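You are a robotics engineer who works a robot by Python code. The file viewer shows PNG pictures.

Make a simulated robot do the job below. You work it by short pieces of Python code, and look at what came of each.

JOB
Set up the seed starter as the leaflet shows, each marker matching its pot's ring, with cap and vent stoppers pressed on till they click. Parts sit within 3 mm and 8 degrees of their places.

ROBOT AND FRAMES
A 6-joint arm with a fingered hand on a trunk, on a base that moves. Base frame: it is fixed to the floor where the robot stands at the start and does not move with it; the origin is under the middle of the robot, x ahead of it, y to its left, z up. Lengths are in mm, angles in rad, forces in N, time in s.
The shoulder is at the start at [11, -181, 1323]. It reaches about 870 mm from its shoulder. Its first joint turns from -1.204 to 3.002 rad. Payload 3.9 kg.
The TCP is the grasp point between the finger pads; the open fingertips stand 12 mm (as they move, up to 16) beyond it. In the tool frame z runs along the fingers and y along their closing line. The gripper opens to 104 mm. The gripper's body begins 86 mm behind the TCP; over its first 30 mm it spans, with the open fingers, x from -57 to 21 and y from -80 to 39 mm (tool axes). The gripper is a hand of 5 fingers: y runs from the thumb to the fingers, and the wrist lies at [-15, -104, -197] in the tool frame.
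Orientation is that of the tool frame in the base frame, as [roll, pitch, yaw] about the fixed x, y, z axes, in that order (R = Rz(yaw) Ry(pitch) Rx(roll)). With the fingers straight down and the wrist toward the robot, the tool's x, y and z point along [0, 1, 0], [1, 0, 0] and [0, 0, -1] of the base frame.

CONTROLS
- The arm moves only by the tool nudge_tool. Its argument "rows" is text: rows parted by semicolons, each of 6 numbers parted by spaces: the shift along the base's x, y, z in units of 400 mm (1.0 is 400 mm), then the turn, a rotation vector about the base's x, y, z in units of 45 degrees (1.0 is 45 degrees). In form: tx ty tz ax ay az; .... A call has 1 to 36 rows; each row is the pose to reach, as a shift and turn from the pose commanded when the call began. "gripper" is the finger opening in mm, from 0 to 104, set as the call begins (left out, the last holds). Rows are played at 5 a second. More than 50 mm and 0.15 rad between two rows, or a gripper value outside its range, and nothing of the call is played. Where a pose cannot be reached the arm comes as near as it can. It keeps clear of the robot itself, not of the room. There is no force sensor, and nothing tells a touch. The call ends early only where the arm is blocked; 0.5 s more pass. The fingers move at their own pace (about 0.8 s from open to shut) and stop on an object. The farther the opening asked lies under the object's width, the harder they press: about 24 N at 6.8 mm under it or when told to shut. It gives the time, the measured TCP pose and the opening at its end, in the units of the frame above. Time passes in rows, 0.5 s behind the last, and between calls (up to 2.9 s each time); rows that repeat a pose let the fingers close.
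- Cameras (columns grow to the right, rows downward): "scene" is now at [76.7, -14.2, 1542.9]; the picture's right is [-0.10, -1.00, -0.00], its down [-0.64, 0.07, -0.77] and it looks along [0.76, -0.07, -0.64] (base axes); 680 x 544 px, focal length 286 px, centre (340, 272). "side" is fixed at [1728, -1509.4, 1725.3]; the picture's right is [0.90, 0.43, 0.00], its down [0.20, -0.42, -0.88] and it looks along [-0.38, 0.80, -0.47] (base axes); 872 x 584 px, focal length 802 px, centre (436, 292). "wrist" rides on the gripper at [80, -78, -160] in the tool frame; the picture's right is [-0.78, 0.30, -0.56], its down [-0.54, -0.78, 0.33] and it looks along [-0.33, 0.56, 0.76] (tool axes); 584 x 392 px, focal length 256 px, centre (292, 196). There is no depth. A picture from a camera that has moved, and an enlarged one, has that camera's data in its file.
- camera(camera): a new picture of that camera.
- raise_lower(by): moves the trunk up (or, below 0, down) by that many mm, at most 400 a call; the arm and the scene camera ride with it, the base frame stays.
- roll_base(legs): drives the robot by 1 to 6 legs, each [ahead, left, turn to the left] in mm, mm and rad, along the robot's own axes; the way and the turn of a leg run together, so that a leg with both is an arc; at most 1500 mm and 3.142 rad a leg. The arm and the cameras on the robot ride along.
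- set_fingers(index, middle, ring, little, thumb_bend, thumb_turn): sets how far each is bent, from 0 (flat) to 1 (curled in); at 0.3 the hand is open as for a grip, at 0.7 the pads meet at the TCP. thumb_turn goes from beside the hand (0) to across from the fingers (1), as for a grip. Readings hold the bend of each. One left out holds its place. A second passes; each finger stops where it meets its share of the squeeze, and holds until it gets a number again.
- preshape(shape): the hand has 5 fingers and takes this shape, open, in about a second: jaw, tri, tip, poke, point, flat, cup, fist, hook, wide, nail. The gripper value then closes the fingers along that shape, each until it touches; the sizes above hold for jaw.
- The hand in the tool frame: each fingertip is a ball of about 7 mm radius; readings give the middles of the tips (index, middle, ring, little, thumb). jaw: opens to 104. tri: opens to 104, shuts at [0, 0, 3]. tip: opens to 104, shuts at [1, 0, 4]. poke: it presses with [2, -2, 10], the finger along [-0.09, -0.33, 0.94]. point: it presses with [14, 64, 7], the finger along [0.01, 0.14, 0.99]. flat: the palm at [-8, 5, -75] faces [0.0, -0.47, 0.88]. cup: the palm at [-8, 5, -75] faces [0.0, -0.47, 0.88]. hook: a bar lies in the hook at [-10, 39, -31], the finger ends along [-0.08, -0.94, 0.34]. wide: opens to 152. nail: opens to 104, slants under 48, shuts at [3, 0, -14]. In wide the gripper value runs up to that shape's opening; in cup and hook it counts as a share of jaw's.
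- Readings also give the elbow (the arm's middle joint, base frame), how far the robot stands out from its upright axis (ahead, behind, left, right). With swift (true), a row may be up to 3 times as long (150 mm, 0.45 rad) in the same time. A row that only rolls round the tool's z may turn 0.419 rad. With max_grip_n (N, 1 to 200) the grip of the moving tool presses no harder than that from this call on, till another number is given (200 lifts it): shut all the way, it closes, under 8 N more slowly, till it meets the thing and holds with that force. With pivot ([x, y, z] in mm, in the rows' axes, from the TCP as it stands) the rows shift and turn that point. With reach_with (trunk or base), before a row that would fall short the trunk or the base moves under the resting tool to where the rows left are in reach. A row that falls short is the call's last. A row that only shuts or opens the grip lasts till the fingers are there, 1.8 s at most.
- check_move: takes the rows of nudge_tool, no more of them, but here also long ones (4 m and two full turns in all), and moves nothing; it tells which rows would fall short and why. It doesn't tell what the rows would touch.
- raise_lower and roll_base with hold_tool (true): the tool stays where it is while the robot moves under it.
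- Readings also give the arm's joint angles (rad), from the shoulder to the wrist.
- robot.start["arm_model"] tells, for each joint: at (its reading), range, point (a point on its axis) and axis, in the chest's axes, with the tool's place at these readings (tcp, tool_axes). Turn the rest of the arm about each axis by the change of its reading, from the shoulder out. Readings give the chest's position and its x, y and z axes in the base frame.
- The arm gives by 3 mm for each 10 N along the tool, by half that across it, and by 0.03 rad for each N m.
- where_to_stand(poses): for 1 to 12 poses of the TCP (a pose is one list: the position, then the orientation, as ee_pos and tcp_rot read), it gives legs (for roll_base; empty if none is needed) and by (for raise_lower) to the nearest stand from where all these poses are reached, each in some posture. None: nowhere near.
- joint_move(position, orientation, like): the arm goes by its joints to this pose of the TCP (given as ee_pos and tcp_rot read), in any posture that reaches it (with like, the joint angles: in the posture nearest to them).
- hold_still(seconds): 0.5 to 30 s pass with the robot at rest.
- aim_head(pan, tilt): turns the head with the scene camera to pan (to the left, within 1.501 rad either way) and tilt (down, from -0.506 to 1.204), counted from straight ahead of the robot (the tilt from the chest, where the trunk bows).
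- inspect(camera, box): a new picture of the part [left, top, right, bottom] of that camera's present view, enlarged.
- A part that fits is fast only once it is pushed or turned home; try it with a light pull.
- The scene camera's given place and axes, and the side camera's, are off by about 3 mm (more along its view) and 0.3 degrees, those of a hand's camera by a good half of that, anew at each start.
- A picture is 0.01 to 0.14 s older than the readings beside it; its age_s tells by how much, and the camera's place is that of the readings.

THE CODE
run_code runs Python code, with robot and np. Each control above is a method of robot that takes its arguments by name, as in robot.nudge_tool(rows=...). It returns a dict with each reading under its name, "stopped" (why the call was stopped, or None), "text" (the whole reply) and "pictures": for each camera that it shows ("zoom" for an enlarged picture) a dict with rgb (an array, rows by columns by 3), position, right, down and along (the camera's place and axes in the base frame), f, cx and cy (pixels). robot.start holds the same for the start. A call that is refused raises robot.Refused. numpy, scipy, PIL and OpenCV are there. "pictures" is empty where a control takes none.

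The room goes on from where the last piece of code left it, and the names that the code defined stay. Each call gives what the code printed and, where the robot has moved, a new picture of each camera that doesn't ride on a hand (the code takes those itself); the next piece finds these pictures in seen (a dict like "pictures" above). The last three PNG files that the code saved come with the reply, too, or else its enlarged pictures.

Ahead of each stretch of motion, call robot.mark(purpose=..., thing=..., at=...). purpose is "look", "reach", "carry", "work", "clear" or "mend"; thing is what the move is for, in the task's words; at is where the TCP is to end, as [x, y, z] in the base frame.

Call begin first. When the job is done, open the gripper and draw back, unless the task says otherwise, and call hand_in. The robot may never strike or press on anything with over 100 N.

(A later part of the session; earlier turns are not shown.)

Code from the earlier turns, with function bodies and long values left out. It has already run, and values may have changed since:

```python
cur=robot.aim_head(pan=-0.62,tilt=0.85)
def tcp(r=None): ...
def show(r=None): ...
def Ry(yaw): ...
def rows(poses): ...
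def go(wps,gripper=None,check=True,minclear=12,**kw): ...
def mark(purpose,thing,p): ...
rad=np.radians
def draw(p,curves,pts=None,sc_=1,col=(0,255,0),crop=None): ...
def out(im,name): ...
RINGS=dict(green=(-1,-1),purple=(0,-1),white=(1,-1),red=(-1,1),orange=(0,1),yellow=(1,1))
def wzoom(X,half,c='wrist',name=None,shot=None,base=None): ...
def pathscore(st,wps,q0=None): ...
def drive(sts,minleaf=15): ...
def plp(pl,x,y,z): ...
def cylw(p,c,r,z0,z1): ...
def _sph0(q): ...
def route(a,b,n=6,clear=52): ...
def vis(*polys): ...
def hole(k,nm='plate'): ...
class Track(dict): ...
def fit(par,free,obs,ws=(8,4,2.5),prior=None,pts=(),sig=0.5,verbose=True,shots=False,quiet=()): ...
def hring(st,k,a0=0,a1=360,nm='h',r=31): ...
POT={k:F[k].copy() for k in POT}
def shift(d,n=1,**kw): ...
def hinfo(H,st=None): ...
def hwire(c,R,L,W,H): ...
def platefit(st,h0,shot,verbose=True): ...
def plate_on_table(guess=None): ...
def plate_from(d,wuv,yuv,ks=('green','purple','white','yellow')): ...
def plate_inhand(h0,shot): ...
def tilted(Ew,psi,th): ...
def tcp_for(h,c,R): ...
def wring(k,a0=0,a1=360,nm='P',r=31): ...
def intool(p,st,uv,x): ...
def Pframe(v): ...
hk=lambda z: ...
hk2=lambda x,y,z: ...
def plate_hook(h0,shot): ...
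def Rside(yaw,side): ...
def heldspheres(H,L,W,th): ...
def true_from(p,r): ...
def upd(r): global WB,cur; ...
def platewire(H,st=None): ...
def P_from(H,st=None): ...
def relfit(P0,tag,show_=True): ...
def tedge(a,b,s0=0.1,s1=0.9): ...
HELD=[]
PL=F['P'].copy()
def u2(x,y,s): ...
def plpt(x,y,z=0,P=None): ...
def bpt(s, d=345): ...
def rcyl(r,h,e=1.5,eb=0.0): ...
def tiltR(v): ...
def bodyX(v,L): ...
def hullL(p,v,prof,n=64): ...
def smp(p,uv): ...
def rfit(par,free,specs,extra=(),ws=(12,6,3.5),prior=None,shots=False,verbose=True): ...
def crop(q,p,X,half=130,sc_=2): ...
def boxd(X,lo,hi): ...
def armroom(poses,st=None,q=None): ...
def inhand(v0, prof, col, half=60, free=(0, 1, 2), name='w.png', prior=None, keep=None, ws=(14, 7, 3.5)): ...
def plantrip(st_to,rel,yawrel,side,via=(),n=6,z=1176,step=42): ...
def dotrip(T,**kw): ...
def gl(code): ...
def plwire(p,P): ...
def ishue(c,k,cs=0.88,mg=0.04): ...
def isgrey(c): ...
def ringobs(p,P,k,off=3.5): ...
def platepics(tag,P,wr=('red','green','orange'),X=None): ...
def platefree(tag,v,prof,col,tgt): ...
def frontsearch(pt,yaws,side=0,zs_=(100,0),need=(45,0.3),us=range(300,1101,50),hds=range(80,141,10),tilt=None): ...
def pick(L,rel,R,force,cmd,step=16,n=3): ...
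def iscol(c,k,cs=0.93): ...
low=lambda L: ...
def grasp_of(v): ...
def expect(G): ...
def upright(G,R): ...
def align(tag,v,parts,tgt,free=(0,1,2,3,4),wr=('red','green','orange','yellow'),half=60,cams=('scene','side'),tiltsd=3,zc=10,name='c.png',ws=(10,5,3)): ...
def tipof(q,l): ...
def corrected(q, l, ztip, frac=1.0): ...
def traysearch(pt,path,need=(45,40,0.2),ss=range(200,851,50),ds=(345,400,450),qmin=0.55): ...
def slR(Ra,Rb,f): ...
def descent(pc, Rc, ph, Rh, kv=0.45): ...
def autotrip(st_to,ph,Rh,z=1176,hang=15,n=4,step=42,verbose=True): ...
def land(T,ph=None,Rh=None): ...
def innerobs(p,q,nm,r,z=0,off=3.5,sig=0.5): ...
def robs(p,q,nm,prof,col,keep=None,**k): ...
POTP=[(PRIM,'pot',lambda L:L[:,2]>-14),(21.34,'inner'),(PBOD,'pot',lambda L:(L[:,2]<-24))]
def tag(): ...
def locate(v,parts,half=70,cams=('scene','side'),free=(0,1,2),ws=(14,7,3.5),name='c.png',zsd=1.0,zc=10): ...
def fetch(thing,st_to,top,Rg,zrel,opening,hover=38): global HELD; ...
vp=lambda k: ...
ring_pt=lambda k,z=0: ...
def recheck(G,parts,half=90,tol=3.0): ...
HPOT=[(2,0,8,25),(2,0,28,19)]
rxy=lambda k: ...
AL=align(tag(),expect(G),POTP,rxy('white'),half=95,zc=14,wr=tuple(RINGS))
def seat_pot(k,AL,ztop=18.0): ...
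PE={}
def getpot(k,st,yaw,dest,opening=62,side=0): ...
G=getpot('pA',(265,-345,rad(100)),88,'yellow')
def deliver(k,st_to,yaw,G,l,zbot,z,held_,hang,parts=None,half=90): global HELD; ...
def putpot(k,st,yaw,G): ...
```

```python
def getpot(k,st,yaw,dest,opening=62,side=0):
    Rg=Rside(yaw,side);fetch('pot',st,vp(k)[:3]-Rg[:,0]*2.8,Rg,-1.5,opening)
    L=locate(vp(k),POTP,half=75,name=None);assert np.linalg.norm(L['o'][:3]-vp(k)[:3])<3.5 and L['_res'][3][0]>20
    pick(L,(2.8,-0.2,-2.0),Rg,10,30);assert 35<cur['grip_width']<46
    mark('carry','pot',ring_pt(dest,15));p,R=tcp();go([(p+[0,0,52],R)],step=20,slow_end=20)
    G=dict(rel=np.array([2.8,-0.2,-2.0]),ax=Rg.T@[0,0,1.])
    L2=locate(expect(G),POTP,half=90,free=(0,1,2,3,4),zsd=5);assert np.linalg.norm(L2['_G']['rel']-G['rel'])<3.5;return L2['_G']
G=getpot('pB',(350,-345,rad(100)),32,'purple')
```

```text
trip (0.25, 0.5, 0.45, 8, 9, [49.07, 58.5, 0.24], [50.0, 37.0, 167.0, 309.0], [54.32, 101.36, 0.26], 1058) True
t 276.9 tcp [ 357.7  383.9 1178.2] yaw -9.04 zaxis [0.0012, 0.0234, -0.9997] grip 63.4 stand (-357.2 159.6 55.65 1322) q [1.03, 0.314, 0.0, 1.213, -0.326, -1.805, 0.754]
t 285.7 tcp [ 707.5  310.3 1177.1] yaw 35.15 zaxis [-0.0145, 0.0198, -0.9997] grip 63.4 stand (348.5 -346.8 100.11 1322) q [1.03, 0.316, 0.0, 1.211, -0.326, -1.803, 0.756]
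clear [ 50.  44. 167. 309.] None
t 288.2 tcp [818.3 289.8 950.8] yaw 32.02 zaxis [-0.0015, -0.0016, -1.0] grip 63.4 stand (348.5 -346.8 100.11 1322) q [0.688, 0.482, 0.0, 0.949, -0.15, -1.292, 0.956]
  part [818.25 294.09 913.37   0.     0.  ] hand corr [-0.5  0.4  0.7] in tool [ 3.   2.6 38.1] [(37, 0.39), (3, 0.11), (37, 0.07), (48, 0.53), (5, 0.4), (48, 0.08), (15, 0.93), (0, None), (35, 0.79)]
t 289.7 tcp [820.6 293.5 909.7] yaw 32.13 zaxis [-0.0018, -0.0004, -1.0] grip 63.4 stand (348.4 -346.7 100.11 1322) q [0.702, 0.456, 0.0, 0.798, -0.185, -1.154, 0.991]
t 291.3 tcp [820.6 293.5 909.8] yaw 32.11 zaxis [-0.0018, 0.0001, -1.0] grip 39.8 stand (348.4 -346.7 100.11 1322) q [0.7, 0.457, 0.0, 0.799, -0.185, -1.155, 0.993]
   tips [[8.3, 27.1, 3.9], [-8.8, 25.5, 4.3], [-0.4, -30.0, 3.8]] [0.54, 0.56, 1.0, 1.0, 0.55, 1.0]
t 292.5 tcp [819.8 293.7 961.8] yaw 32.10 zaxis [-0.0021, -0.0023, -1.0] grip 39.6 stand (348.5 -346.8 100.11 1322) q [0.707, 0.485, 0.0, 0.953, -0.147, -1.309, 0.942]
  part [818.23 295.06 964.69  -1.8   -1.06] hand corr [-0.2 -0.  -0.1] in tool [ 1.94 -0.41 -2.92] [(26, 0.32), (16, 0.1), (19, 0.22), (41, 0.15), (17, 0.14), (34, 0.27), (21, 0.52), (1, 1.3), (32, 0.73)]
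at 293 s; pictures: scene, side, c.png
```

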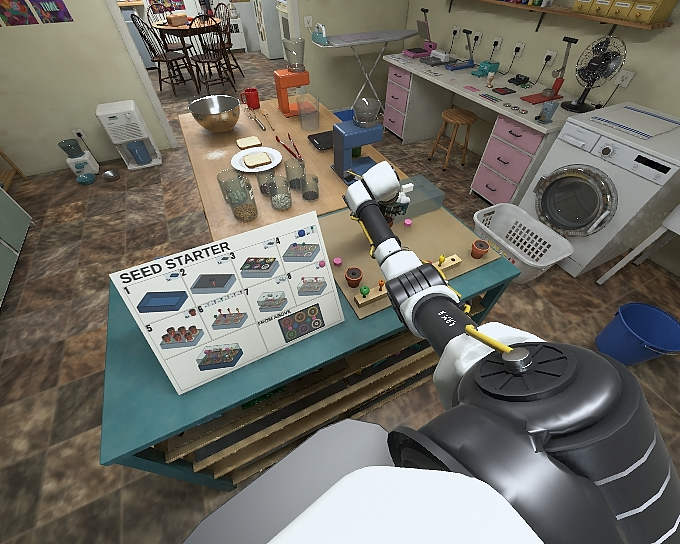

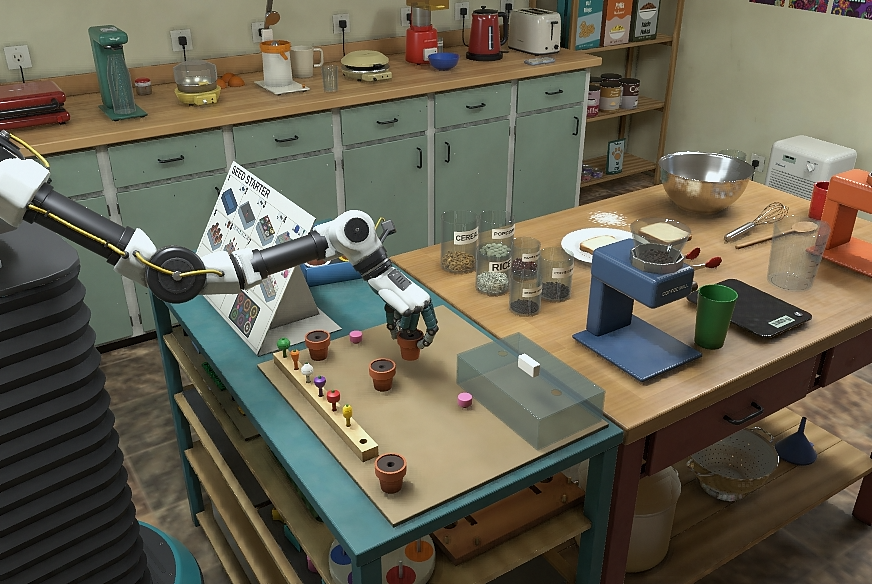

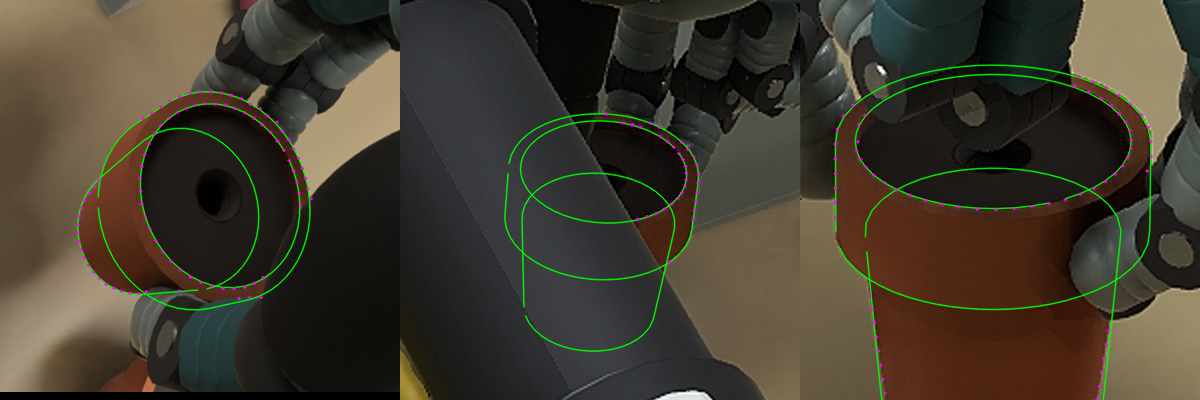

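```python
def seat_pot(k,AL,ztop=18.0):
    G=grasp_of(AL['o']);p0,R0=tcp();pa,Ra=corrected(AL,46,3);pb,Rb=corrected(AL,46,ztop-46)
    go([(pa,Ra),(pb,Rb)],step=12,rstep=0.03,blend=3,slow_end=4)
    A2=align(tag(),expect(G),POTP[:2],rxy(k),half=95,zc=8,wr=tuple(RINGS),name='h.png');e=A2['_e']
    assert abs(e[2]-ztop)<2.6 and np.hypot(e[0],e[1])<2.2
    p,R=tcp();mark('clear','pot',p+[0,0,32])
    upd(robot.nudge_tool(rows=rows([(p+[0,0,z_],R) for z_ in (0,0,6,18,32)]),gripper=50));show()
    v=np.r_[ring_pt(k,16),0,0,0,0];A3=align(tag(),v,POTP[:2],rxy(k),half=85,zc=8,wr=tuple(RINGS),name='h.png');PL[:4]=A3['P'][:4];PE[k]=A3['_e'];return A3
def putpot(k,st,yaw,G):
    T,Rn=deliver(k,st,yaw,G,46,9,1200,HPOT,46);g=recheck(G,POTP,tol=3.5);land(T)
    AL=align(tag(),expect(G),POTP,rxy(k),half=95,zc=14,wr=tuple(RINGS),name='h.png');e=tipof(AL,46);print('foot',e);assert np.hypot(e[0],e[1])<6 and 4<e[2]<15 and np.abs(AL['o'][3:5]).max()<5
    AL['_e']=AL['_e']-0.6*tcp()[1][:,1]*[1,1,0]
    return seat_pot(k,AL,17.0)
A3=putpot('purple',(-335,-140,rad(87)),-9,G)
```

```text
trip (0.5, 0.5, 0.45, 8, 8, [56.75, 107.63, 0.19], [50.0, 29.0, 170.0, 331.0], [65.04, 89.08, 0.19], 758) True
t 294.5 tcp [ 808.   275.4 1199.7] yaw 17.88 zaxis [-0.0042, 0.0146, -0.9999] grip 40.0 stand (348.5 -346.8 100.11 1322) q [1.094, 0.48, 0.0, 1.094, -0.342, -1.852, 0.888]
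  in hand [ 2.  -0.5 -3. ] was [ 1.9 -0.4 -2.9] axis change 0.0 [26, 40, 22]
t 300.1 tcp [ 248.8  369.2 1200.2] yaw 4.93 zaxis [0.002, 0.0126, -0.9999] grip 40.8 stand (-335.7 -137.1 86.99 1323) q [1.094, 0.478, 0.0, 1.093, -0.344, -1.85, 0.887]
clear [ 50.  38. 170. 331.] None
  in hand [ 2.2 -0.9 -3.5] was [ 1.9 -0.4 -2.9] axis change 1.1 [24, 40, 23]
t 302.2 tcp [238.8 348.6 952.7] yaw -9.21 zaxis [0.0046, 0.0383, -0.9993] grip 39.9 stand (-335.6 -137.1 86.99 1323) q [0.682, 0.414, 0.0, 0.981, -0.318, -1.567, 1.426]
P [246.56 394.81 900.71 -11.67] part-target [-0.83 -2.56 56.28] tilt [ 0.9 -1.2] sd [0.12, 0.12]
  part pts [(21, 0.17), (11, 0.1), (0, None), (40, 0.32), (27, 0.23), (0, None), (24, 0.55), (21, 0.92), (22, 0.39)] rings [22, 18, 7, 22, 32, 21, 9, 6, 4, 12, 2, 3, 0, 10, 12, 19, 16, 12]
foot [ 0.16 -1.86 10.3 ]
t 303.6 tcp [239.2 353.4 913.8] yaw -9.12 zaxis [-0.0178, 0.0263, -0.9995] grip 40.0 stand (-335.6 -137.1 86.99 1323) q [0.714, 0.394, 0.0, 0.817, -0.326, -1.454, 1.461]
P [245.93 395.31 899.95 -11.65] part-target [ 0.83  1.52 18.41] tilt [0.7 0.5] sd [0.22, 0.24]
  part pts [(22, 0.2), (13, 0.15), (0, None), (40, 0.19), (30, 0.08), (1, 0.68)] rings [21, 12, 6, 21, 32, 21, 2, 4, 3, 3, 2, 0, 0, 7, 12, 20, 16, 12]
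t 305.8 tcp [239.4 353.9 944.5] yaw -9.28 zaxis [-0.0173, 0.027, -0.9995] grip 50.4 stand (-335.6 -137.1 86.99 1323) q [0.719, 0.41, 0.0, 0.906, -0.312, -1.539, 1.422]
P [245.68 395.57 900.3  -11.71] part-target [-0.29  1.52 15.69] tilt [ 0.1 -0. ] sd [0.2, 0.27]
  part pts [(28, 0.13), (11, 0.24), (8, 0.15), (44, 0.13), (29, 0.08), (18, 0.07)] rings [24, 17, 8, 21, 32, 22, 10, 4, 5, 12, 2, 4, 0, 7, 12, 18, 16, 12]
at 306 s; pictures: scene, side, h.png
```

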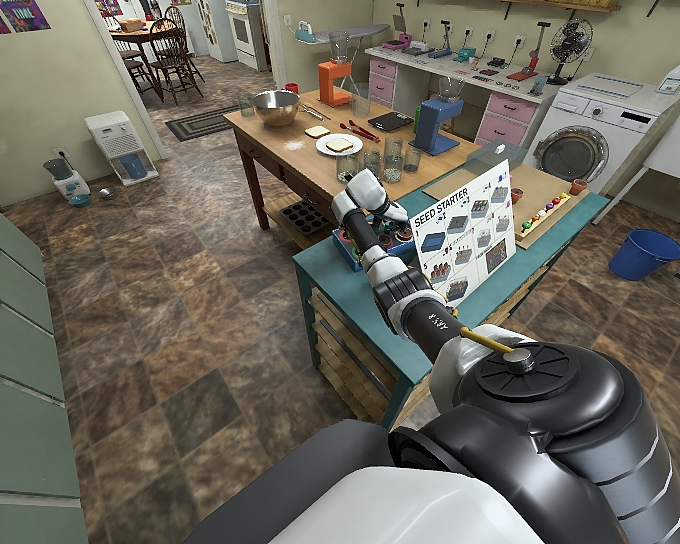

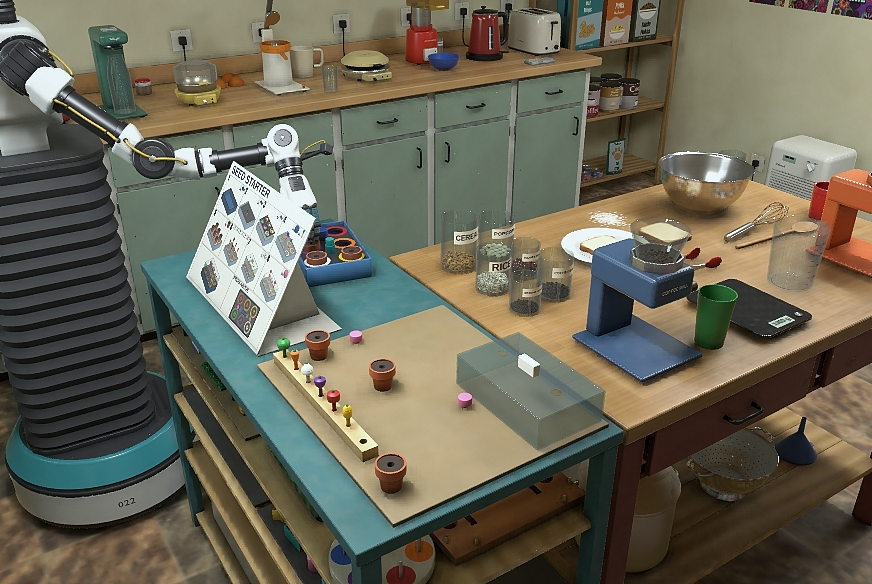

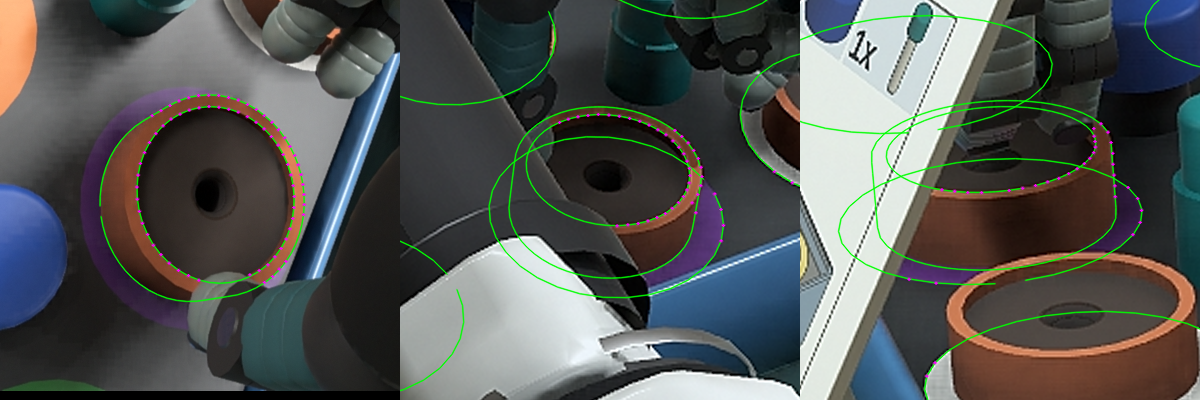

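```python
G=getpot('pE',(260,-345,rad(98)),55,'orange')
A3=putpot('orange',(-350,-40,rad(83)),-8,G)
```

```text
trip (0.5, 0.5, 0.45, 8, 8, [60.94, 93.23, 0.23], [50.0, 37.0, 180.0, 336.0], [93.22, 127.86, 0.27], 670) True
t 308.0 tcp [ 278.9  339.2 1177.8] yaw 17.64 zaxis [-0.0158, 0.0063, -0.9999] grip 62.3 stand (-335.6 -137.1 86.99 1323) q [0.927, 0.639, 0.0, 1.276, -0.054, -1.81, 0.747]
t 314.7 tcp [ 773.5  244.1 1177.7] yaw 28.77 zaxis [-0.0143, 0.0026, -0.9999] grip 62.3 stand (255.4 -341.3 97.94 1321) q [0.927, 0.641, 0.0, 1.274, -0.052, -1.81, 0.749]
clear [ 50.  47. 180. 336.] None
t 317.0 tcp [809.9 234.7 948.8] yaw 54.98 zaxis [-0.0028, 0.003, -1.0] grip 62.2 stand (255.4 -341.3 97.94 1322) q [0.421, 0.763, 0.0, 1.183, 0.372, -1.124, 0.541]
  part [811.09 236.54 913.31   0.     0.  ] hand corr [-0.3 -0.1  0.8] in tool [-0.32  2.36 36.35] [(37, 0.33), (16, 0.08), (37, 0.13), (48, 0.5), (38, 0.05), (48, 0.08), (14, 0.71), (32, 0.63), (35, 0.78)]
t 318.3 tcp [815.3 235.2 911.3] yaw 54.86 zaxis [0.0029, -0.0037, -1.0] grip 62.2 stand (255.4 -341.3 97.94 1322) q [0.44, 0.712, 0.0, 1.058, 0.332, -1.021, 0.508]
t 320.0 tcp [815.5 235.2 911.7] yaw 54.85 zaxis [0.0037, -0.0032, -1.0] grip 39.2 stand (255.4 -341.3 97.94 1322) q [0.44, 0.712, 0.0, 1.058, 0.33, -1.021, 0.508]
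   tips [[9.0, 26.5, 4.0], [-8.6, 25.6, 3.0], [-0.6, -30.2, 3.0]] [0.54, 0.57, 1.0, 1.0, 0.55, 1.0]
t 321.2 tcp [816.5 235.5 962.7] yaw 54.88 zaxis [0.0044, -0.0028, -1.0] grip 38.7 stand (255.4 -341.3 97.94 1322) q [0.429, 0.784, 0.0, 1.201, 0.384, -1.157, 0.536]
  part [812.23 237.02 965.14  -1.6   -2.09] hand corr [-0.1 -0.4  0.2] in tool [ 4.5  -0.8  -2.24] [(32, 0.37), (9, 0.08), (19, 0.47), (41, 0.23), (16, 0.09), (36, 0.28), (23, 0.72), (30, 0.63), (35, 0.92)]
trip (0.5, 0.5, 0.45, 8, 9, [100.14, 133.81, 0.24], [50.0, 29.0, 180.0, 316.0], [49.06, 91.54, 0.25], 757) True
t 323.3 tcp [ 766.1  252.6 1202.8] yaw 31.08 zaxis [-0.0045, 0.0174, -0.9998] grip 38.3 stand (255.4 -341.3 97.94 1322) q [0.997, 0.62, 0.0, 1.253, -0.08, -1.81, 0.688]
  in hand [ 4.5 -0.5 -2.2] was [ 4.5 -0.8 -2.2] axis change 0.4 [31, 43, 23]
t 329.0 tcp [ 297.3  401.6 1200.8] yaw 16.15 zaxis [-0.0003, 0.0198, -0.9998] grip 39.2 stand (-342.9 -41.4 83.33 1323) q [0.997, 0.616, 0.0, 1.253, -0.082, -1.808, 0.688]
clear [ 50.  40. 180. 316.] None
  in hand [ 4.6 -0.9 -2.3] was [ 4.5 -0.8 -2.2] axis change 1.6 [30, 44, 23]
t 331.3 tcp [253.6 429.4 954.4] yaw -7.77 zaxis [0.006, 0.0395, -0.9992] grip 39.2 stand (-342.9 -41.5 83.21 1322) q [0.747, 0.379, 0.0, 0.892, -0.349, -1.485, 1.363]
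P [245.48 394.5  900.96 -11.66] part-target [-1.1  -1.21 56.71] tilt [ 1.4 -0.1] sd [0.11, 0.11]
  part pts [(29, 0.4), (18, 0.24), (14, 0.33), (41, 0.39), (27, 0.1), (17, 0.19), (24, 0.56), (19, 1.37), (31, 0.84)] rings [17, 7, 8, 23, 16, 12, 0, 5, 12, 9, 11, 15, 7, 8, 12, 6, 11, 12]
foot [-1.04 -0.08 10.72]
t 332.9 tcp [257.4 431.4 913.4] yaw -7.83 zaxis [0.0064, 0.0118, -0.9999] grip 39.1 stand (-342.9 -41.5 83.21 1322) q [0.78, 0.356, 0.0, 0.705, -0.391, -1.363, 1.414]
P [246.72 395.32 900.36 -11.7 ] part-target [-0.15 -0.29 17.01] tilt [ 0.  -0.5] sd [0.22, 0.18]
  part pts [(23, 0.2), (18, 0.18), (7, 0.16), (41, 0.21), (22, 0.06), (12, 0.07)] rings [6, 3, 21, 14, 9, 0, 9, 10, 0, 9, 9, 7, 8, 12, 4, 7, 12]
t 334.9 tcp [256.3 432.4 946.6] yaw -7.83 zaxis [0.0079, 0.013, -0.9999] grip 50.4 stand (-342.9 -41.5 83.21 1322) q [0.78, 0.368, 0.0, 0.808, -0.375, -1.456, 1.365]
P [246.39 395.34 900.79 -11.7 ] part-target [-0.16  0.27 15.74] tilt [0.1 0.1] sd [0.18, 0.18]
  part pts [(31, 0.18), (13, 0.08), (14, 0.1), (44, 0.11), (28, 0.05), (31, 0.07)] rings [7, 8, 23, 17, 15, 0, 5, 11, 6, 10, 16, 7, 8, 12, 8, 7, 12]
at 335 s; pictures: scene, side, c.png, h.png
```

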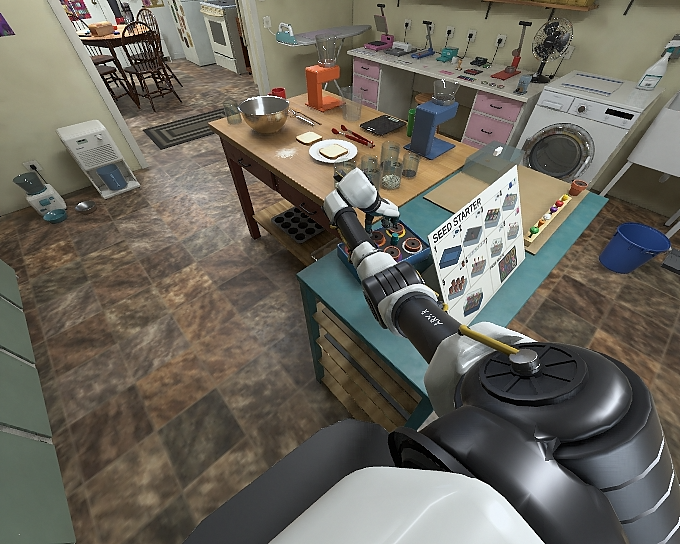

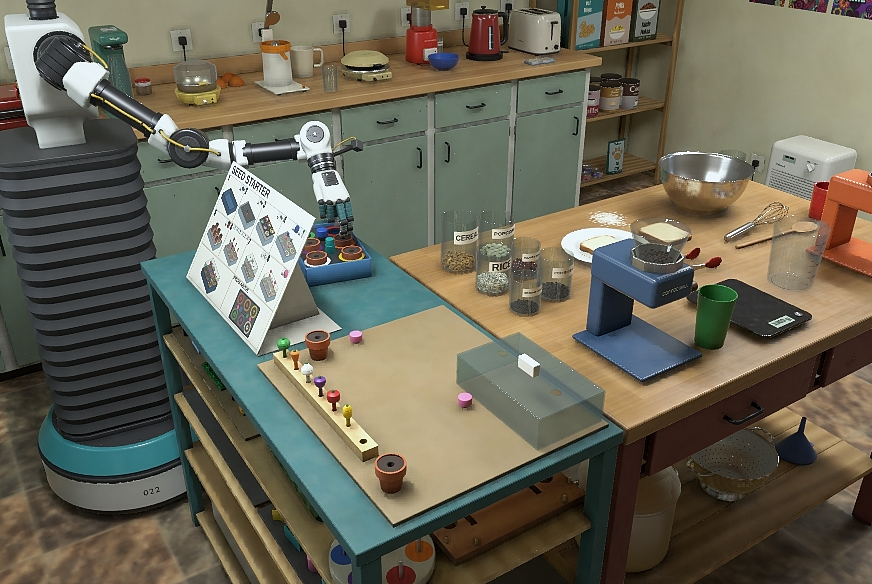

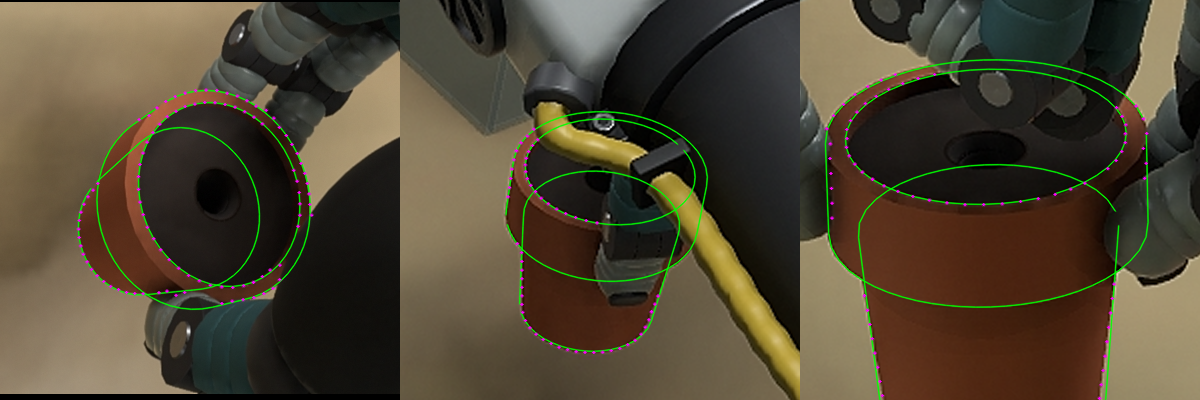

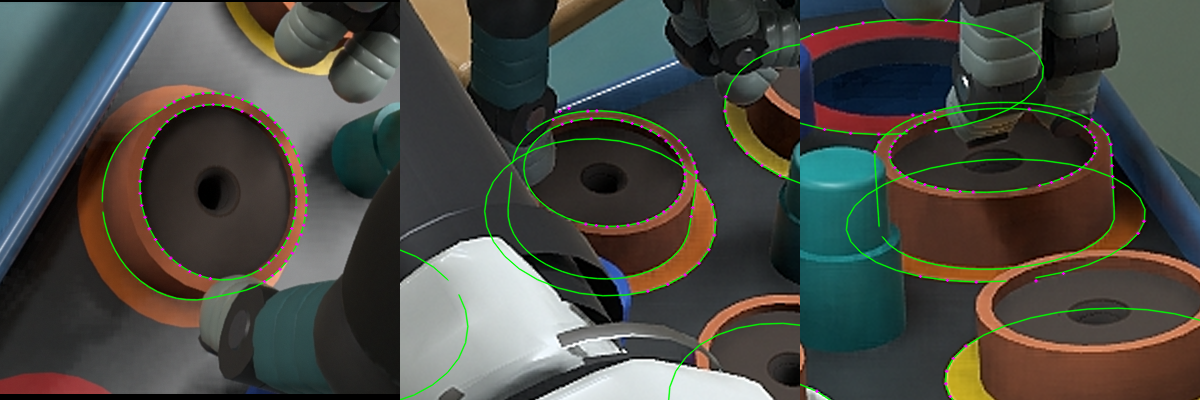

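```python
r=traysearch(ring_pt('red'),[(1100,Ry(16)),(1030,Ry(10)),(970,Ry(10)),(915,Ry(10))],need=(55,50,0.2))
for x in r[:3]:print(x)
for yw in (110,130,150,170):
    for sd_ in (0,):
        r2=frontsearch([*POT['pD'],913],[yw],side=sd_,zs_=(200,100,0),us=range(0,801,50),need=(45,0.12));print(yw,r2[:2])
        print('   ',pathscore((250,-345,rad(105),1322),[(np.r_[POT['pD'],z_],Ry(yw)) for z_ in (1110,1010,913)]))
G=getpot('pF',(420,-345,rad(88)),55,'red')
A3=putpot('red',(r[0][1],r[0][2],rad(r[0][3])),10,G)
```

```text
(340, -264, -223, 115, [66.07, 126.73, 0.27, 0.58], [426.0, -684.0])
(370, -293, -182, 105, [82.0, 111.6, 0.29, 0.62], [492.0, -618.0])
(400, -316, -138, 95, [96.81, 90.32, 0.31, 0.68], [545.0, -542.0])
110 []
    None
130 []
    None
150 []
    [ 18.48 151.42   0.75   1.3 ]
170 []
    [ 16.86 144.03   0.21   1.05]
trip (0, 0.5, 0.45, 8, 9, [54.94, 92.5, 0.24], [48.0, 37.0, 167.0, 327.0], [304.15, 131.58, 0.26], 925) True
t 336.9 tcp [ 256.3  431.  1175.7] yaw 21.24 zaxis [-0.0035, 0.0064, -1.0] grip 61.9 stand (-342.9 -41.5 83.21 1322) q [0.958, 0.52, 0.0, 1.283, -0.117, -1.791, 0.67]
t 345.0 tcp [ 986.3  164.3 1174.9] yaw 25.28 zaxis [-0.0057, 0.0079, -1.0] grip 61.9 stand (419.4 -353.7 87.11 1322) q [0.958, 0.52, 0.0, 1.285, -0.117, -1.791, 0.672]
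clear [ 48.  44. 167. 327.] None
t 347.1 tcp [1060.8  110.   950.5] yaw 54.98 zaxis [-0.0013, -0.0028, -1.0] grip 61.9 stand (419.4 -353.7 87.11 1322) q [0.384, 0.803, 0.0, 1.232, 0.522, -1.094, 0.36]
  part [1059.13  112.62  913.03    0.      0.  ] hand corr [-0.5  0.2  0.9] in tool [ 2.22  1.52 38.41] [(37, 0.32), (8, 0.17), (36, 0.16), (48, 0.47), (34, 0.07), (48, 0.13), (17, 0.76), (33, 0.57), (33, 0.92)]
t 348.5 tcp [1060.8  110.7  912.4] yaw 55.03 zaxis [-0.0012, -0.0014, -1.0] grip 61.9 stand (419.4 -353.7 87.11 1322) q [0.394, 0.749, 0.0, 1.122, 0.489, -0.998, 0.318]
t 350.1 tcp [1060.7  110.5  912.3] yaw 55.00 zaxis [-0.001, -0.002, -1.0] grip 40.2 stand (419.4 -353.7 87.11 1322) q [0.393, 0.747, 0.0, 1.124, 0.489, -0.998, 0.318]
   tips [[8.3, 27.8, 4.6], [-8.2, 26.2, 4.0], [-0.5, -30.0, 3.6]] [0.54, 0.56, 1.0, 1.0, 0.55, 1.0]
t 351.3 tcp [1061.5  113.   963.3] yaw 54.92 zaxis [0.0007, -0.0005, -1.0] grip 40.1 stand (419.4 -353.7 87.11 1322) q [0.393, 0.817, 0.0, 1.251, 0.529, -1.121, 0.365]
  part [1058.4   114.27  964.12   -0.34   -0.14] hand corr [-0.4 -0.5 -0.1] in tool [ 3.27 -0.09 -0.96] [(31, 0.36), (8, 0.21), (13, 0.34), (44, 0.23), (22, 0.06), (32, 0.21), (24, 0.71), (28, 0.59), (33, 0.81)]
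trip (0.5, 0.5, 0.45, 9, 9, [365.8, 135.37, 0.24], [50.0, 29.0, 168.0, 402.0], [62.3, 129.12, 0.25], 720) True
t 353.6 tcp [1091.1   71.5 1199.3] yaw 18.68 zaxis [0.0016, 0.0024, -1.0] grip 39.4 stand (419.4 -353.7 87.11 1322) q [0.867, 0.848, 0.0, 1.323, 0.145, -1.805, 0.712]
  in hand [ 5.3 -1.2 -1. ] was [ 3.3 -0.1 -1. ] axis change 2.2 [34, 42, 22]
t 359.1 tcp [ 137.2  465.1 1200.6] yaw 46.49 zaxis [0.0008, 0.0034, -1.0] grip 39.4 stand (-257.1 -230.0 114.95 1322) q [0.866, 0.846, 0.0, 1.323, 0.143, -1.803, 0.714]
clear [ 50.  38. 168. 402.] None
  in hand [ 5.4 -1.2 -1.1] was [ 3.3 -0.1 -1. ] axis change 2.2 [33, 48, 19]
t 361.5 tcp [178.2 449.2 953.7] yaw 10.12 zaxis [-0.0009, 0.0053, -1.0] grip 38.3 stand (-257.0 -230.1 114.95 1323) q [0.639, 0.675, 0.0, 0.855, -0.113, -1.496, 1.426]
P [245.36 394.58 900.7  -11.69] part-target [-0.59  2.44 54.84] tilt [-2.1 -1.5] sd [0.12, 0.12]
  part pts [(33, 0.32), (14, 0.28), (23, 1.09), (45, 0.37), (26, 0.18), (14, 0.14), (21, 0.48), (1, 2.91), (34, 0.54)] rings [15, 0, 0, 16, 12, 6, 0, 0, 10, 0, 17, 10, 7, 8, 12, 8, 8, 12]
foot [0.64 0.76 8.88]
t 363.2 tcp [179.2 446.8 915.3] yaw 10.07 zaxis [-0.0278, 0.0396, -0.9988] grip 39.3 stand (-257.0 -230.1 114.95 1323) q [0.583, 0.665, 0.0, 0.82, -0.079, -1.393, 1.487]
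P [245.62 395.67 900.92 -11.72] part-target [ 0.29 -0.51 16.73] tilt [0.5 1. ] sd [0.25, 0.18]
  part pts [(36, 0.2), (13, 0.18), (17, 0.43), (45, 0.24), (20, 0.08), (19, 0.08)] rings [16, 1, 0, 14, 12, 9, 0, 8, 10, 5, 12, 10, 7, 8, 12, 4, 8, 12]
t 365.3 tcp [179.3 445.6 947.6] yaw 10.14 zaxis [-0.0277, 0.0421, -0.9987] grip 50.4 stand (-257.0 -230.1 114.95 1323) q [0.572, 0.7, 0.0, 0.929, -0.045, -1.491, 1.464]
P [245.88 394.73 900.66 -11.71] part-target [-0.37 -0.05 15.65] tilt [-0.  -0.2] sd [0.23, 0.21]
  part pts [(28, 0.25), (0, None), (23, 0.28), (45, 0.17), (0, None), (37, 0.12)] rings [14, 0, 0, 19, 19, 7, 0, 0, 7, 0, 17, 11, 7, 8, 12, 6, 8, 12]
at 365 s; pictures: scene, side, c.png, h.png
```

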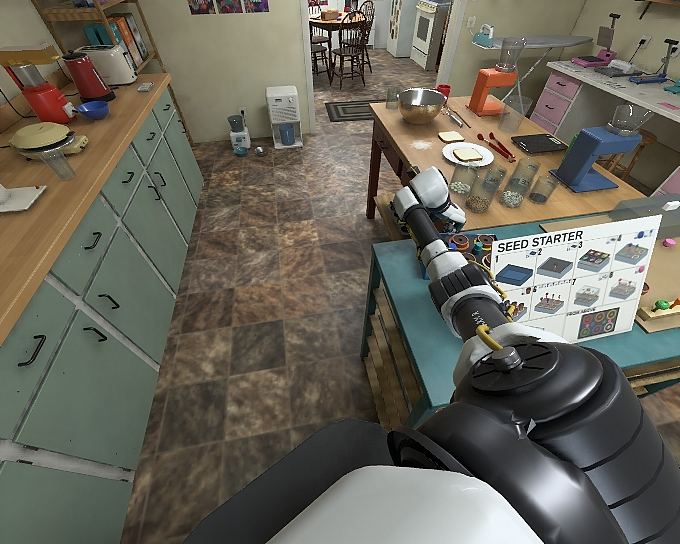

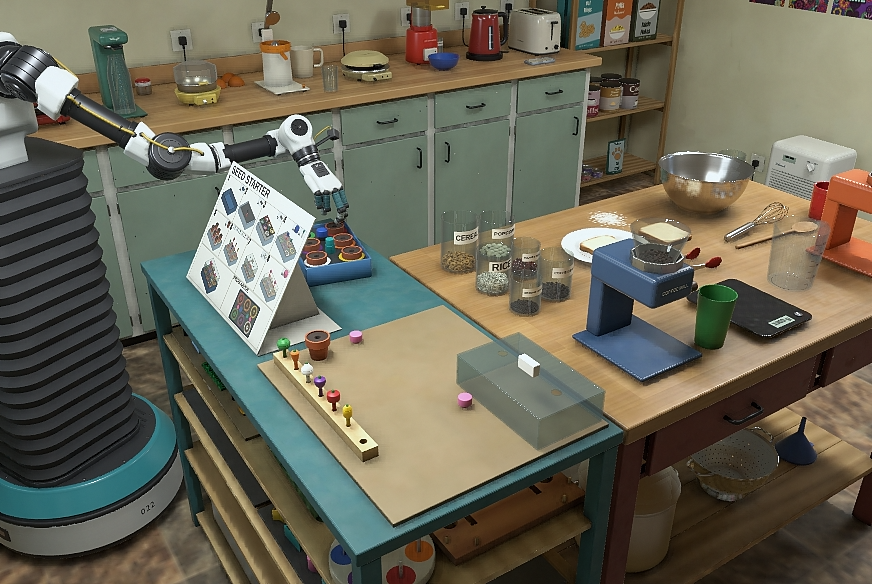

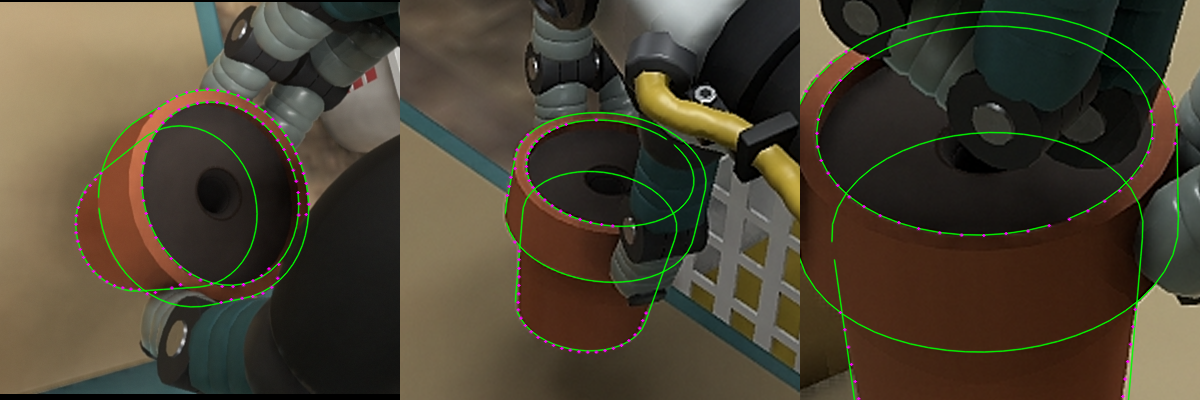

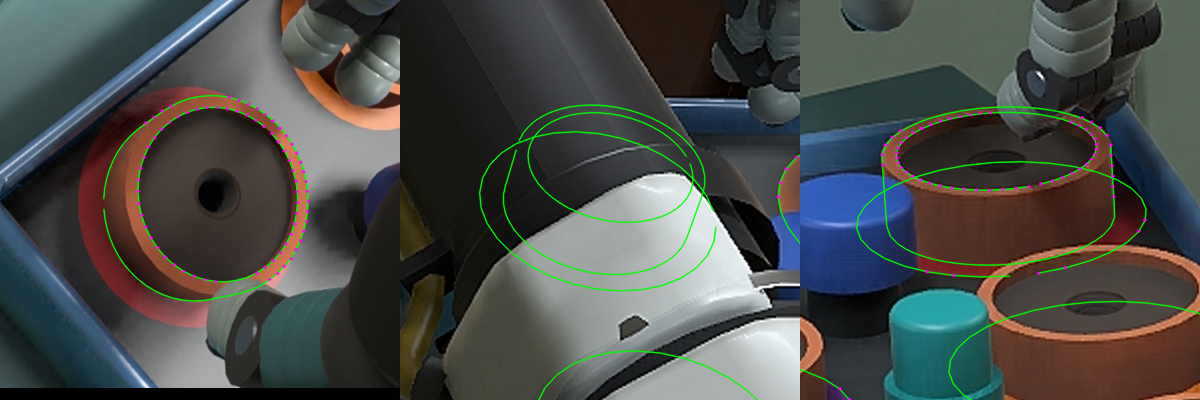

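```python
for yw in (110,120,135):
    r2=[]
    for u in range(150,551,50):
        for hd in range(85,126,10):
            st=(u,-345,rad(hd),1322);m=pathscore(st,[(np.r_[POT['pD']+o_,z_],Ry(yw)) for o_,z_ in (([70,0],1170),([45,0],1080),([15,0],990),([0,0],950),([0,0],912))])
            if m is not None and m[1]>45 and m[2]>0.15 and m[3]>0.6 and m[0]>35:r2.append((u+3*abs(hd-100),u,hd,m.round(2).tolist()))
    r2.sort();print(yw,r2[:3])
r=traysearch(ring_pt('green'),[(1100,Ry(-4)),(1030,Ry(-10)),(970,Ry(-10)),(915,Ry(-10))],need=(55,45,0.15))
for x in r[:4]:print(x)
z=wzoom([610,200,900],73,'side');out(draw(z,[np.array([[573,80,861],[573,231,1124.]])]),'d.png')
```

```text
110 [(165, 150, 95, [54.91, 135.76, 0.37, 1.11]), (195, 150, 85, [54.93, 111.29, 0.33, 0.84]), (215, 200, 95, [54.93, 128.93, 0.42, 1.38])]
120 [(165, 150, 95, [50.57, 137.45, 0.27, 0.93]), (215, 200, 95, [50.58, 130.78, 0.32, 1.26]), (245, 200, 85, [50.59, 98.42, 0.22, 1.04])]
135 [(165, 150, 105, [43.42, 159.08, 0.19, 0.81]), (245, 200, 85, [43.45, 112.2, 0.16, 0.7]), (265, 250, 95, [43.46, 121.8, 0.2, 1.31])]
(510, -333, -91, 65, [93.03, 52.8, 0.26, 0.59], [625.0, -251.0])
(572, -386, -105, 75, [93.06, 71.95, 0.26, 0.57], [600.0, -403.0])
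(578, -412, -180, 105, [93.16, 127.51, 0.16, 0.71], [383.0, -694.0])
(628, -434, -118, 105, [93.16, 134.36, 0.2, 1.12], [318.0, -699.0])
at 365 s; pictures: d.png
```

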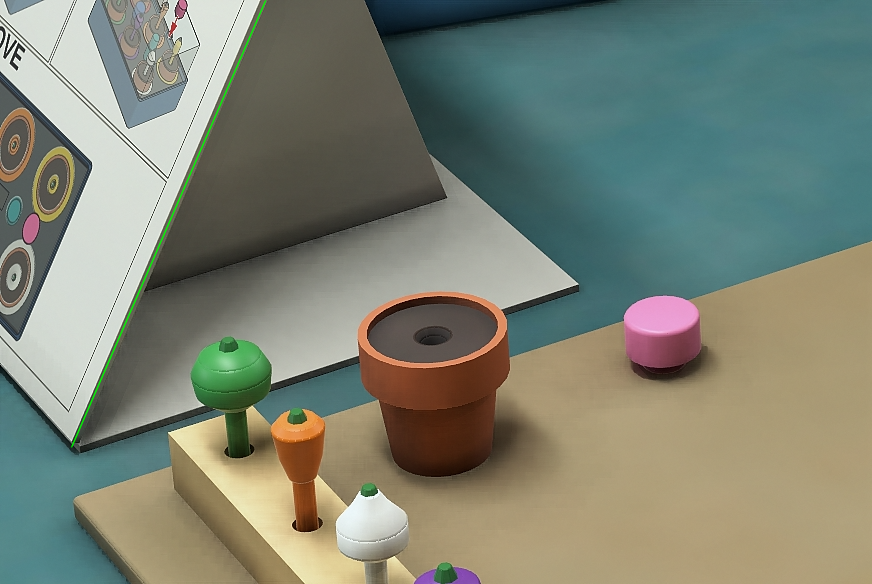

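```python
HELD=[];Rg=Ry(118);T=autotrip((215,-345,rad(95)),np.r_[POT['pD'],951],Rg)
_desc0=descent
def descent(pc,Rc,ph,Rh,kv=0.45):
    w=_desc0(pc,Rc,ph,Rh,kv)
    if 620<ph[0]<690 and ph[1]>150: w[0]=(w[0][0]+[30,0,0],w[0][1])
    return w
T=autotrip((215,-345,rad(95)),np.r_[POT['pD'],951],Rg)
```

```text
trip (0.5, 0.5, 0.45, 12, 12, [47.93, 129.48, 0.33], [51.0, 37.0, 188.0, 414.0], [48.4, 134.79, 0.46], 502) True
trip (0.5, 0.5, 0.45, 12, 12, [47.93, 129.48, 0.33], [51.0, 37.0, 188.0, 414.0], [51.29, 134.79, 0.46], 502) True
at 365 s; pictures: none, as the robot has not moved
```

```python
G=getpot('pD',(215,-345,rad(95)),118,'green')
print(pathscore((-365,-90,rad(72),1322),[(ring_pt('green',z_),Ry(-10)) for z_ in (200,130,70,15)]))
```

```text
trip (0.5, 0.5, 0.45, 12, 12, [47.89, 129.49, 0.33], [51.0, 37.0, 188.0, 414.0], [54.05, 134.81, 0.46], 502) True
t 369.0 tcp [  75.9  432.6 1176. ] yaw 73.78 zaxis [-0.0278, 0.0167, -0.9995] grip 60.6 stand (-257.0 -230.1 114.95 1322) q [0.408, 1.189, 0.0, 1.751, 0.778, -1.574, 0.803]
t 374.1 tcp [ 750.3  171.6 1174.2] yaw 54.27 zaxis [-0.0225, 0.0249, -0.9994] grip 60.6 stand (217.3 -334.3 95.59 1320) q [0.407, 1.189, 0.0, 1.765, 0.778, -1.581, 0.812]
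clear [ 51.  44. 188. 414.] None
t 377.4 tcp [650.6 183.6 951.6] yaw 117.81 zaxis [-0.0008, -0.003, -1.0] grip 60.6 stand (217.3 -334.3 95.59 1322) q [0.202, 0.916, 0.0, 1.538, 1.175, -1.161, -0.445]
  part [650.63 180.49 913.74   0.     0.  ] hand corr [ 0.5 -0.3  0.1] in tool [ 1.59 -2.13 37.93] [(37, 0.33), (17, 0.15), (27, 0.11), (48, 0.59), (48, 0.12), (45, 0.1), (20, 1.02), (30, 0.46), (35, 0.74)]
t 378.8 tcp [654.5 183.5 913.6] yaw 118.36 zaxis [0.003, 0.0075, -1.0] grip 60.6 stand (217.3 -334.3 95.59 1322) q [0.199, 0.853, 0.0, 1.457, 1.148, -1.115, -0.538]
t 381.2 tcp [653.1 183.6 912.8] yaw 118.37 zaxis [0.002, 0.0094, -1.0] grip 40.4 stand (217.3 -334.2 95.59 1322) q [0.194, 0.857, 0.0, 1.459, 1.152, -1.112, -0.536]
   tips [[9.2, 27.5, 3.9], [-9.4, 26.0, 3.5], [0.2, -28.5, 2.8]] [0.54, 0.55, 1.0, 1.0, 0.55, 1.0]
t 382.4 tcp [653.2 182.7 964. ] yaw 118.40 zaxis [0.0042, 0.0061, -1.0] grip 40.4 stand (217.3 -334.3 95.59 1322) q [0.187, 0.958, 0.0, 1.569, 1.208, -1.152, -0.429]
  part [650.11 181.35 964.64   0.62  -1.06] hand corr [ 0.4 -0.3  0.2] in tool [ 3.57  0.73 -0.47] [(30, 0.47), (32, 0.18), (14, 0.17), (47, 0.25), (45, 0.13), (32, 0.22), (22, 0.64), (31, 0.5), (33, 0.9)]
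[91.79 51.    0.19  0.71]
at 382 s; pictures: scene, side, c.png
```

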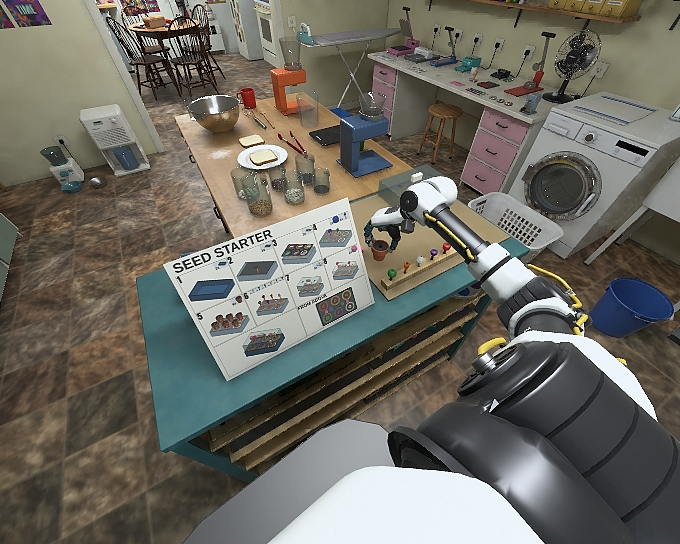

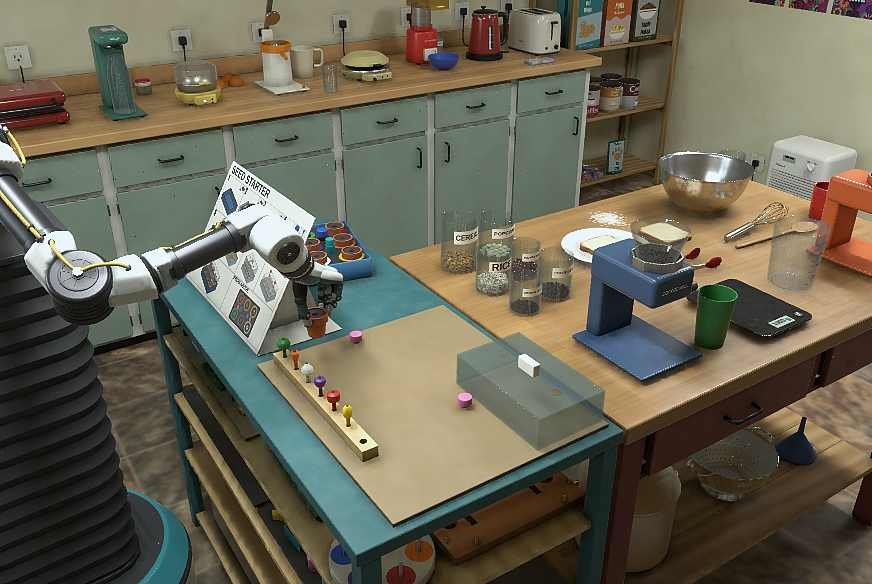

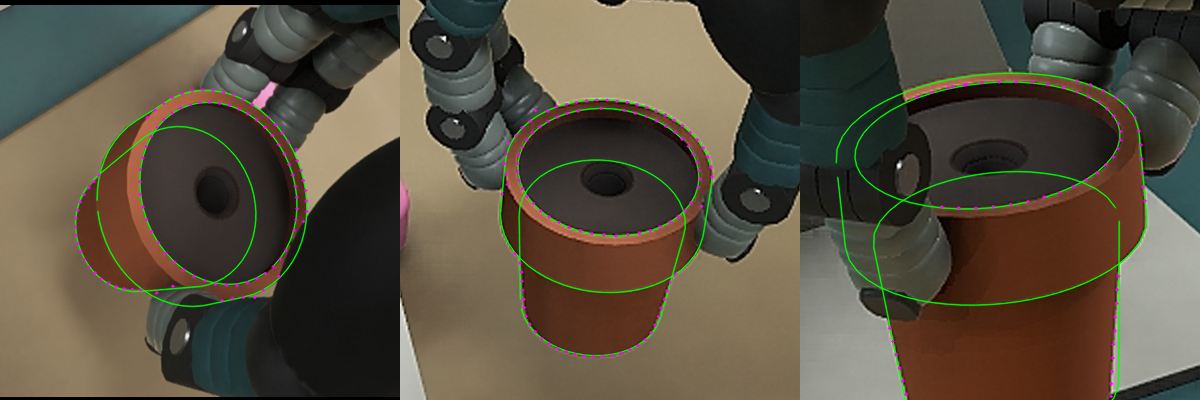

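```python
A3=putpot('green',(-365,-90,rad(72)),-10,G)
print({k:v.round(1).tolist() for k,v in PE.items()})
z=wzoom([780,114,915],73,'side');out(draw(z,[],sc_=1.3),'d.png');z=wzoom([672,112,915],40,'side');out(z['rgb'],'d2.png')
```

```text
trip (0.25, 0.25, 0.75, 10, 16, [48.9, 145.82, 0.23], [48.0, 29.0, 187.0, 301.0], [36.95, 46.91, 0.12], 679) True
t 384.8 tcp [ 620.5  208.7 1200.7] yaw 92.24 zaxis [-0.0018, 0.0033, -1.0] grip 40.4 stand (217.3 -334.3 95.59 1322) q [0.709, 0.852, 0.0, 1.799, 0.834, -1.78, 0.216]
  in hand [ 4.2  0.9 -0.5] was [ 3.6  0.7 -0.5] axis change 0.1 [31, 48, 23]
t 390.2 tcp [ 219.4  245.1 1200. ] yaw 68.49 zaxis [0.0006, 0.0086, -1.0] grip 40.9 stand (-371.5 -90.9 72.15 1323) q [0.703, 0.857, 0.0, 1.801, 0.84, -1.772, 0.22]
clear [ 48.  37. 187. 301.] None
  in hand [ 3.7  0.1 -0.7] was [ 3.6  0.7 -0.5] axis change 0.9 [32, 43, 21]
t 394.0 tcp [157.3 366.5 956.9] yaw -9.64 zaxis [0.0047, 0.0105, -0.9999] grip 40.2 stand (-371.4 -91.1 72.15 1322) q [0.792, 0.051, 0.0, 0.902, -0.6, -1.552, 1.367]
P [245.71 394.87 901.47 -11.69] part-target [-1.15  1.12 55.95] tilt [-0.8 -0.7] sd [0.12, 0.12]
  part pts [(31, 0.34), (16, 0.26), (0, None), (46, 0.25), (25, 0.2), (0, None), (23, 0.5), (29, 0.35), (0, None)] rings [17, 10, 15, 27, 22, 22, 17, 14, 9, 13, 3, 9, 6, 7, 12, 6, 8, 12]
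foot [-0.57  0.44  9.95]
t 395.4 tcp [157.7 366.8 915. ] yaw -9.91 zaxis [-0.0121, 0.0257, -0.9996] grip 40.2 stand (-371.4 -91.1 72.15 1322) q [0.773, 0.056, 0.0, 0.815, -0.581, -1.457, 1.435]
P [245.62 395.38 900.16 -11.71] part-target [-0.35  0.46 17.22] tilt [0.5 0.8] sd [0.21, 0.24]
  part pts [(29, 0.15), (11, 0.09), (0, None), (46, 0.14), (28, 0.07), (0, None)] rings [13, 7, 13, 23, 22, 22, 2, 6, 9, 11, 0, 17, 5, 7, 12, 6, 8, 12]
t 397.6 tcp [160.  366.7 947.7] yaw -9.80 zaxis [-0.0101, 0.029, -0.9995] grip 50.9 stand (-371.4 -91.1 72.15 1322) q [0.785, 0.059, 0.0, 0.897, -0.574, -1.532, 1.381]
P [245.96 394.89 900.92 -11.69] part-target [-0.52  0.98 15.68] tilt [0.1 0. ] sd [0.24, 0.25]
  part pts [(31, 0.18), (29, 0.07), (4, 0.34), (45, 0.14), (41, 0.05), (0, None)] rings [18, 10, 14, 27, 23, 22, 13, 11, 9, 16, 2, 10, 5, 7, 12, 6, 8, 12]
{'white': [-1.6, -0.4, 15.7], 'yellow': [-0.4, 0.8, 15.8], 'purple': [-0.3, 1.5, 15.7], 'orange': [-0.2, 0.3, 15.7], 'red': [-0.4, -0.0, 15.6], 'green': [-0.5, 1.0, 15.7]}
at 398 s; pictures: scene, side, h.png, d.png, d2.png
```

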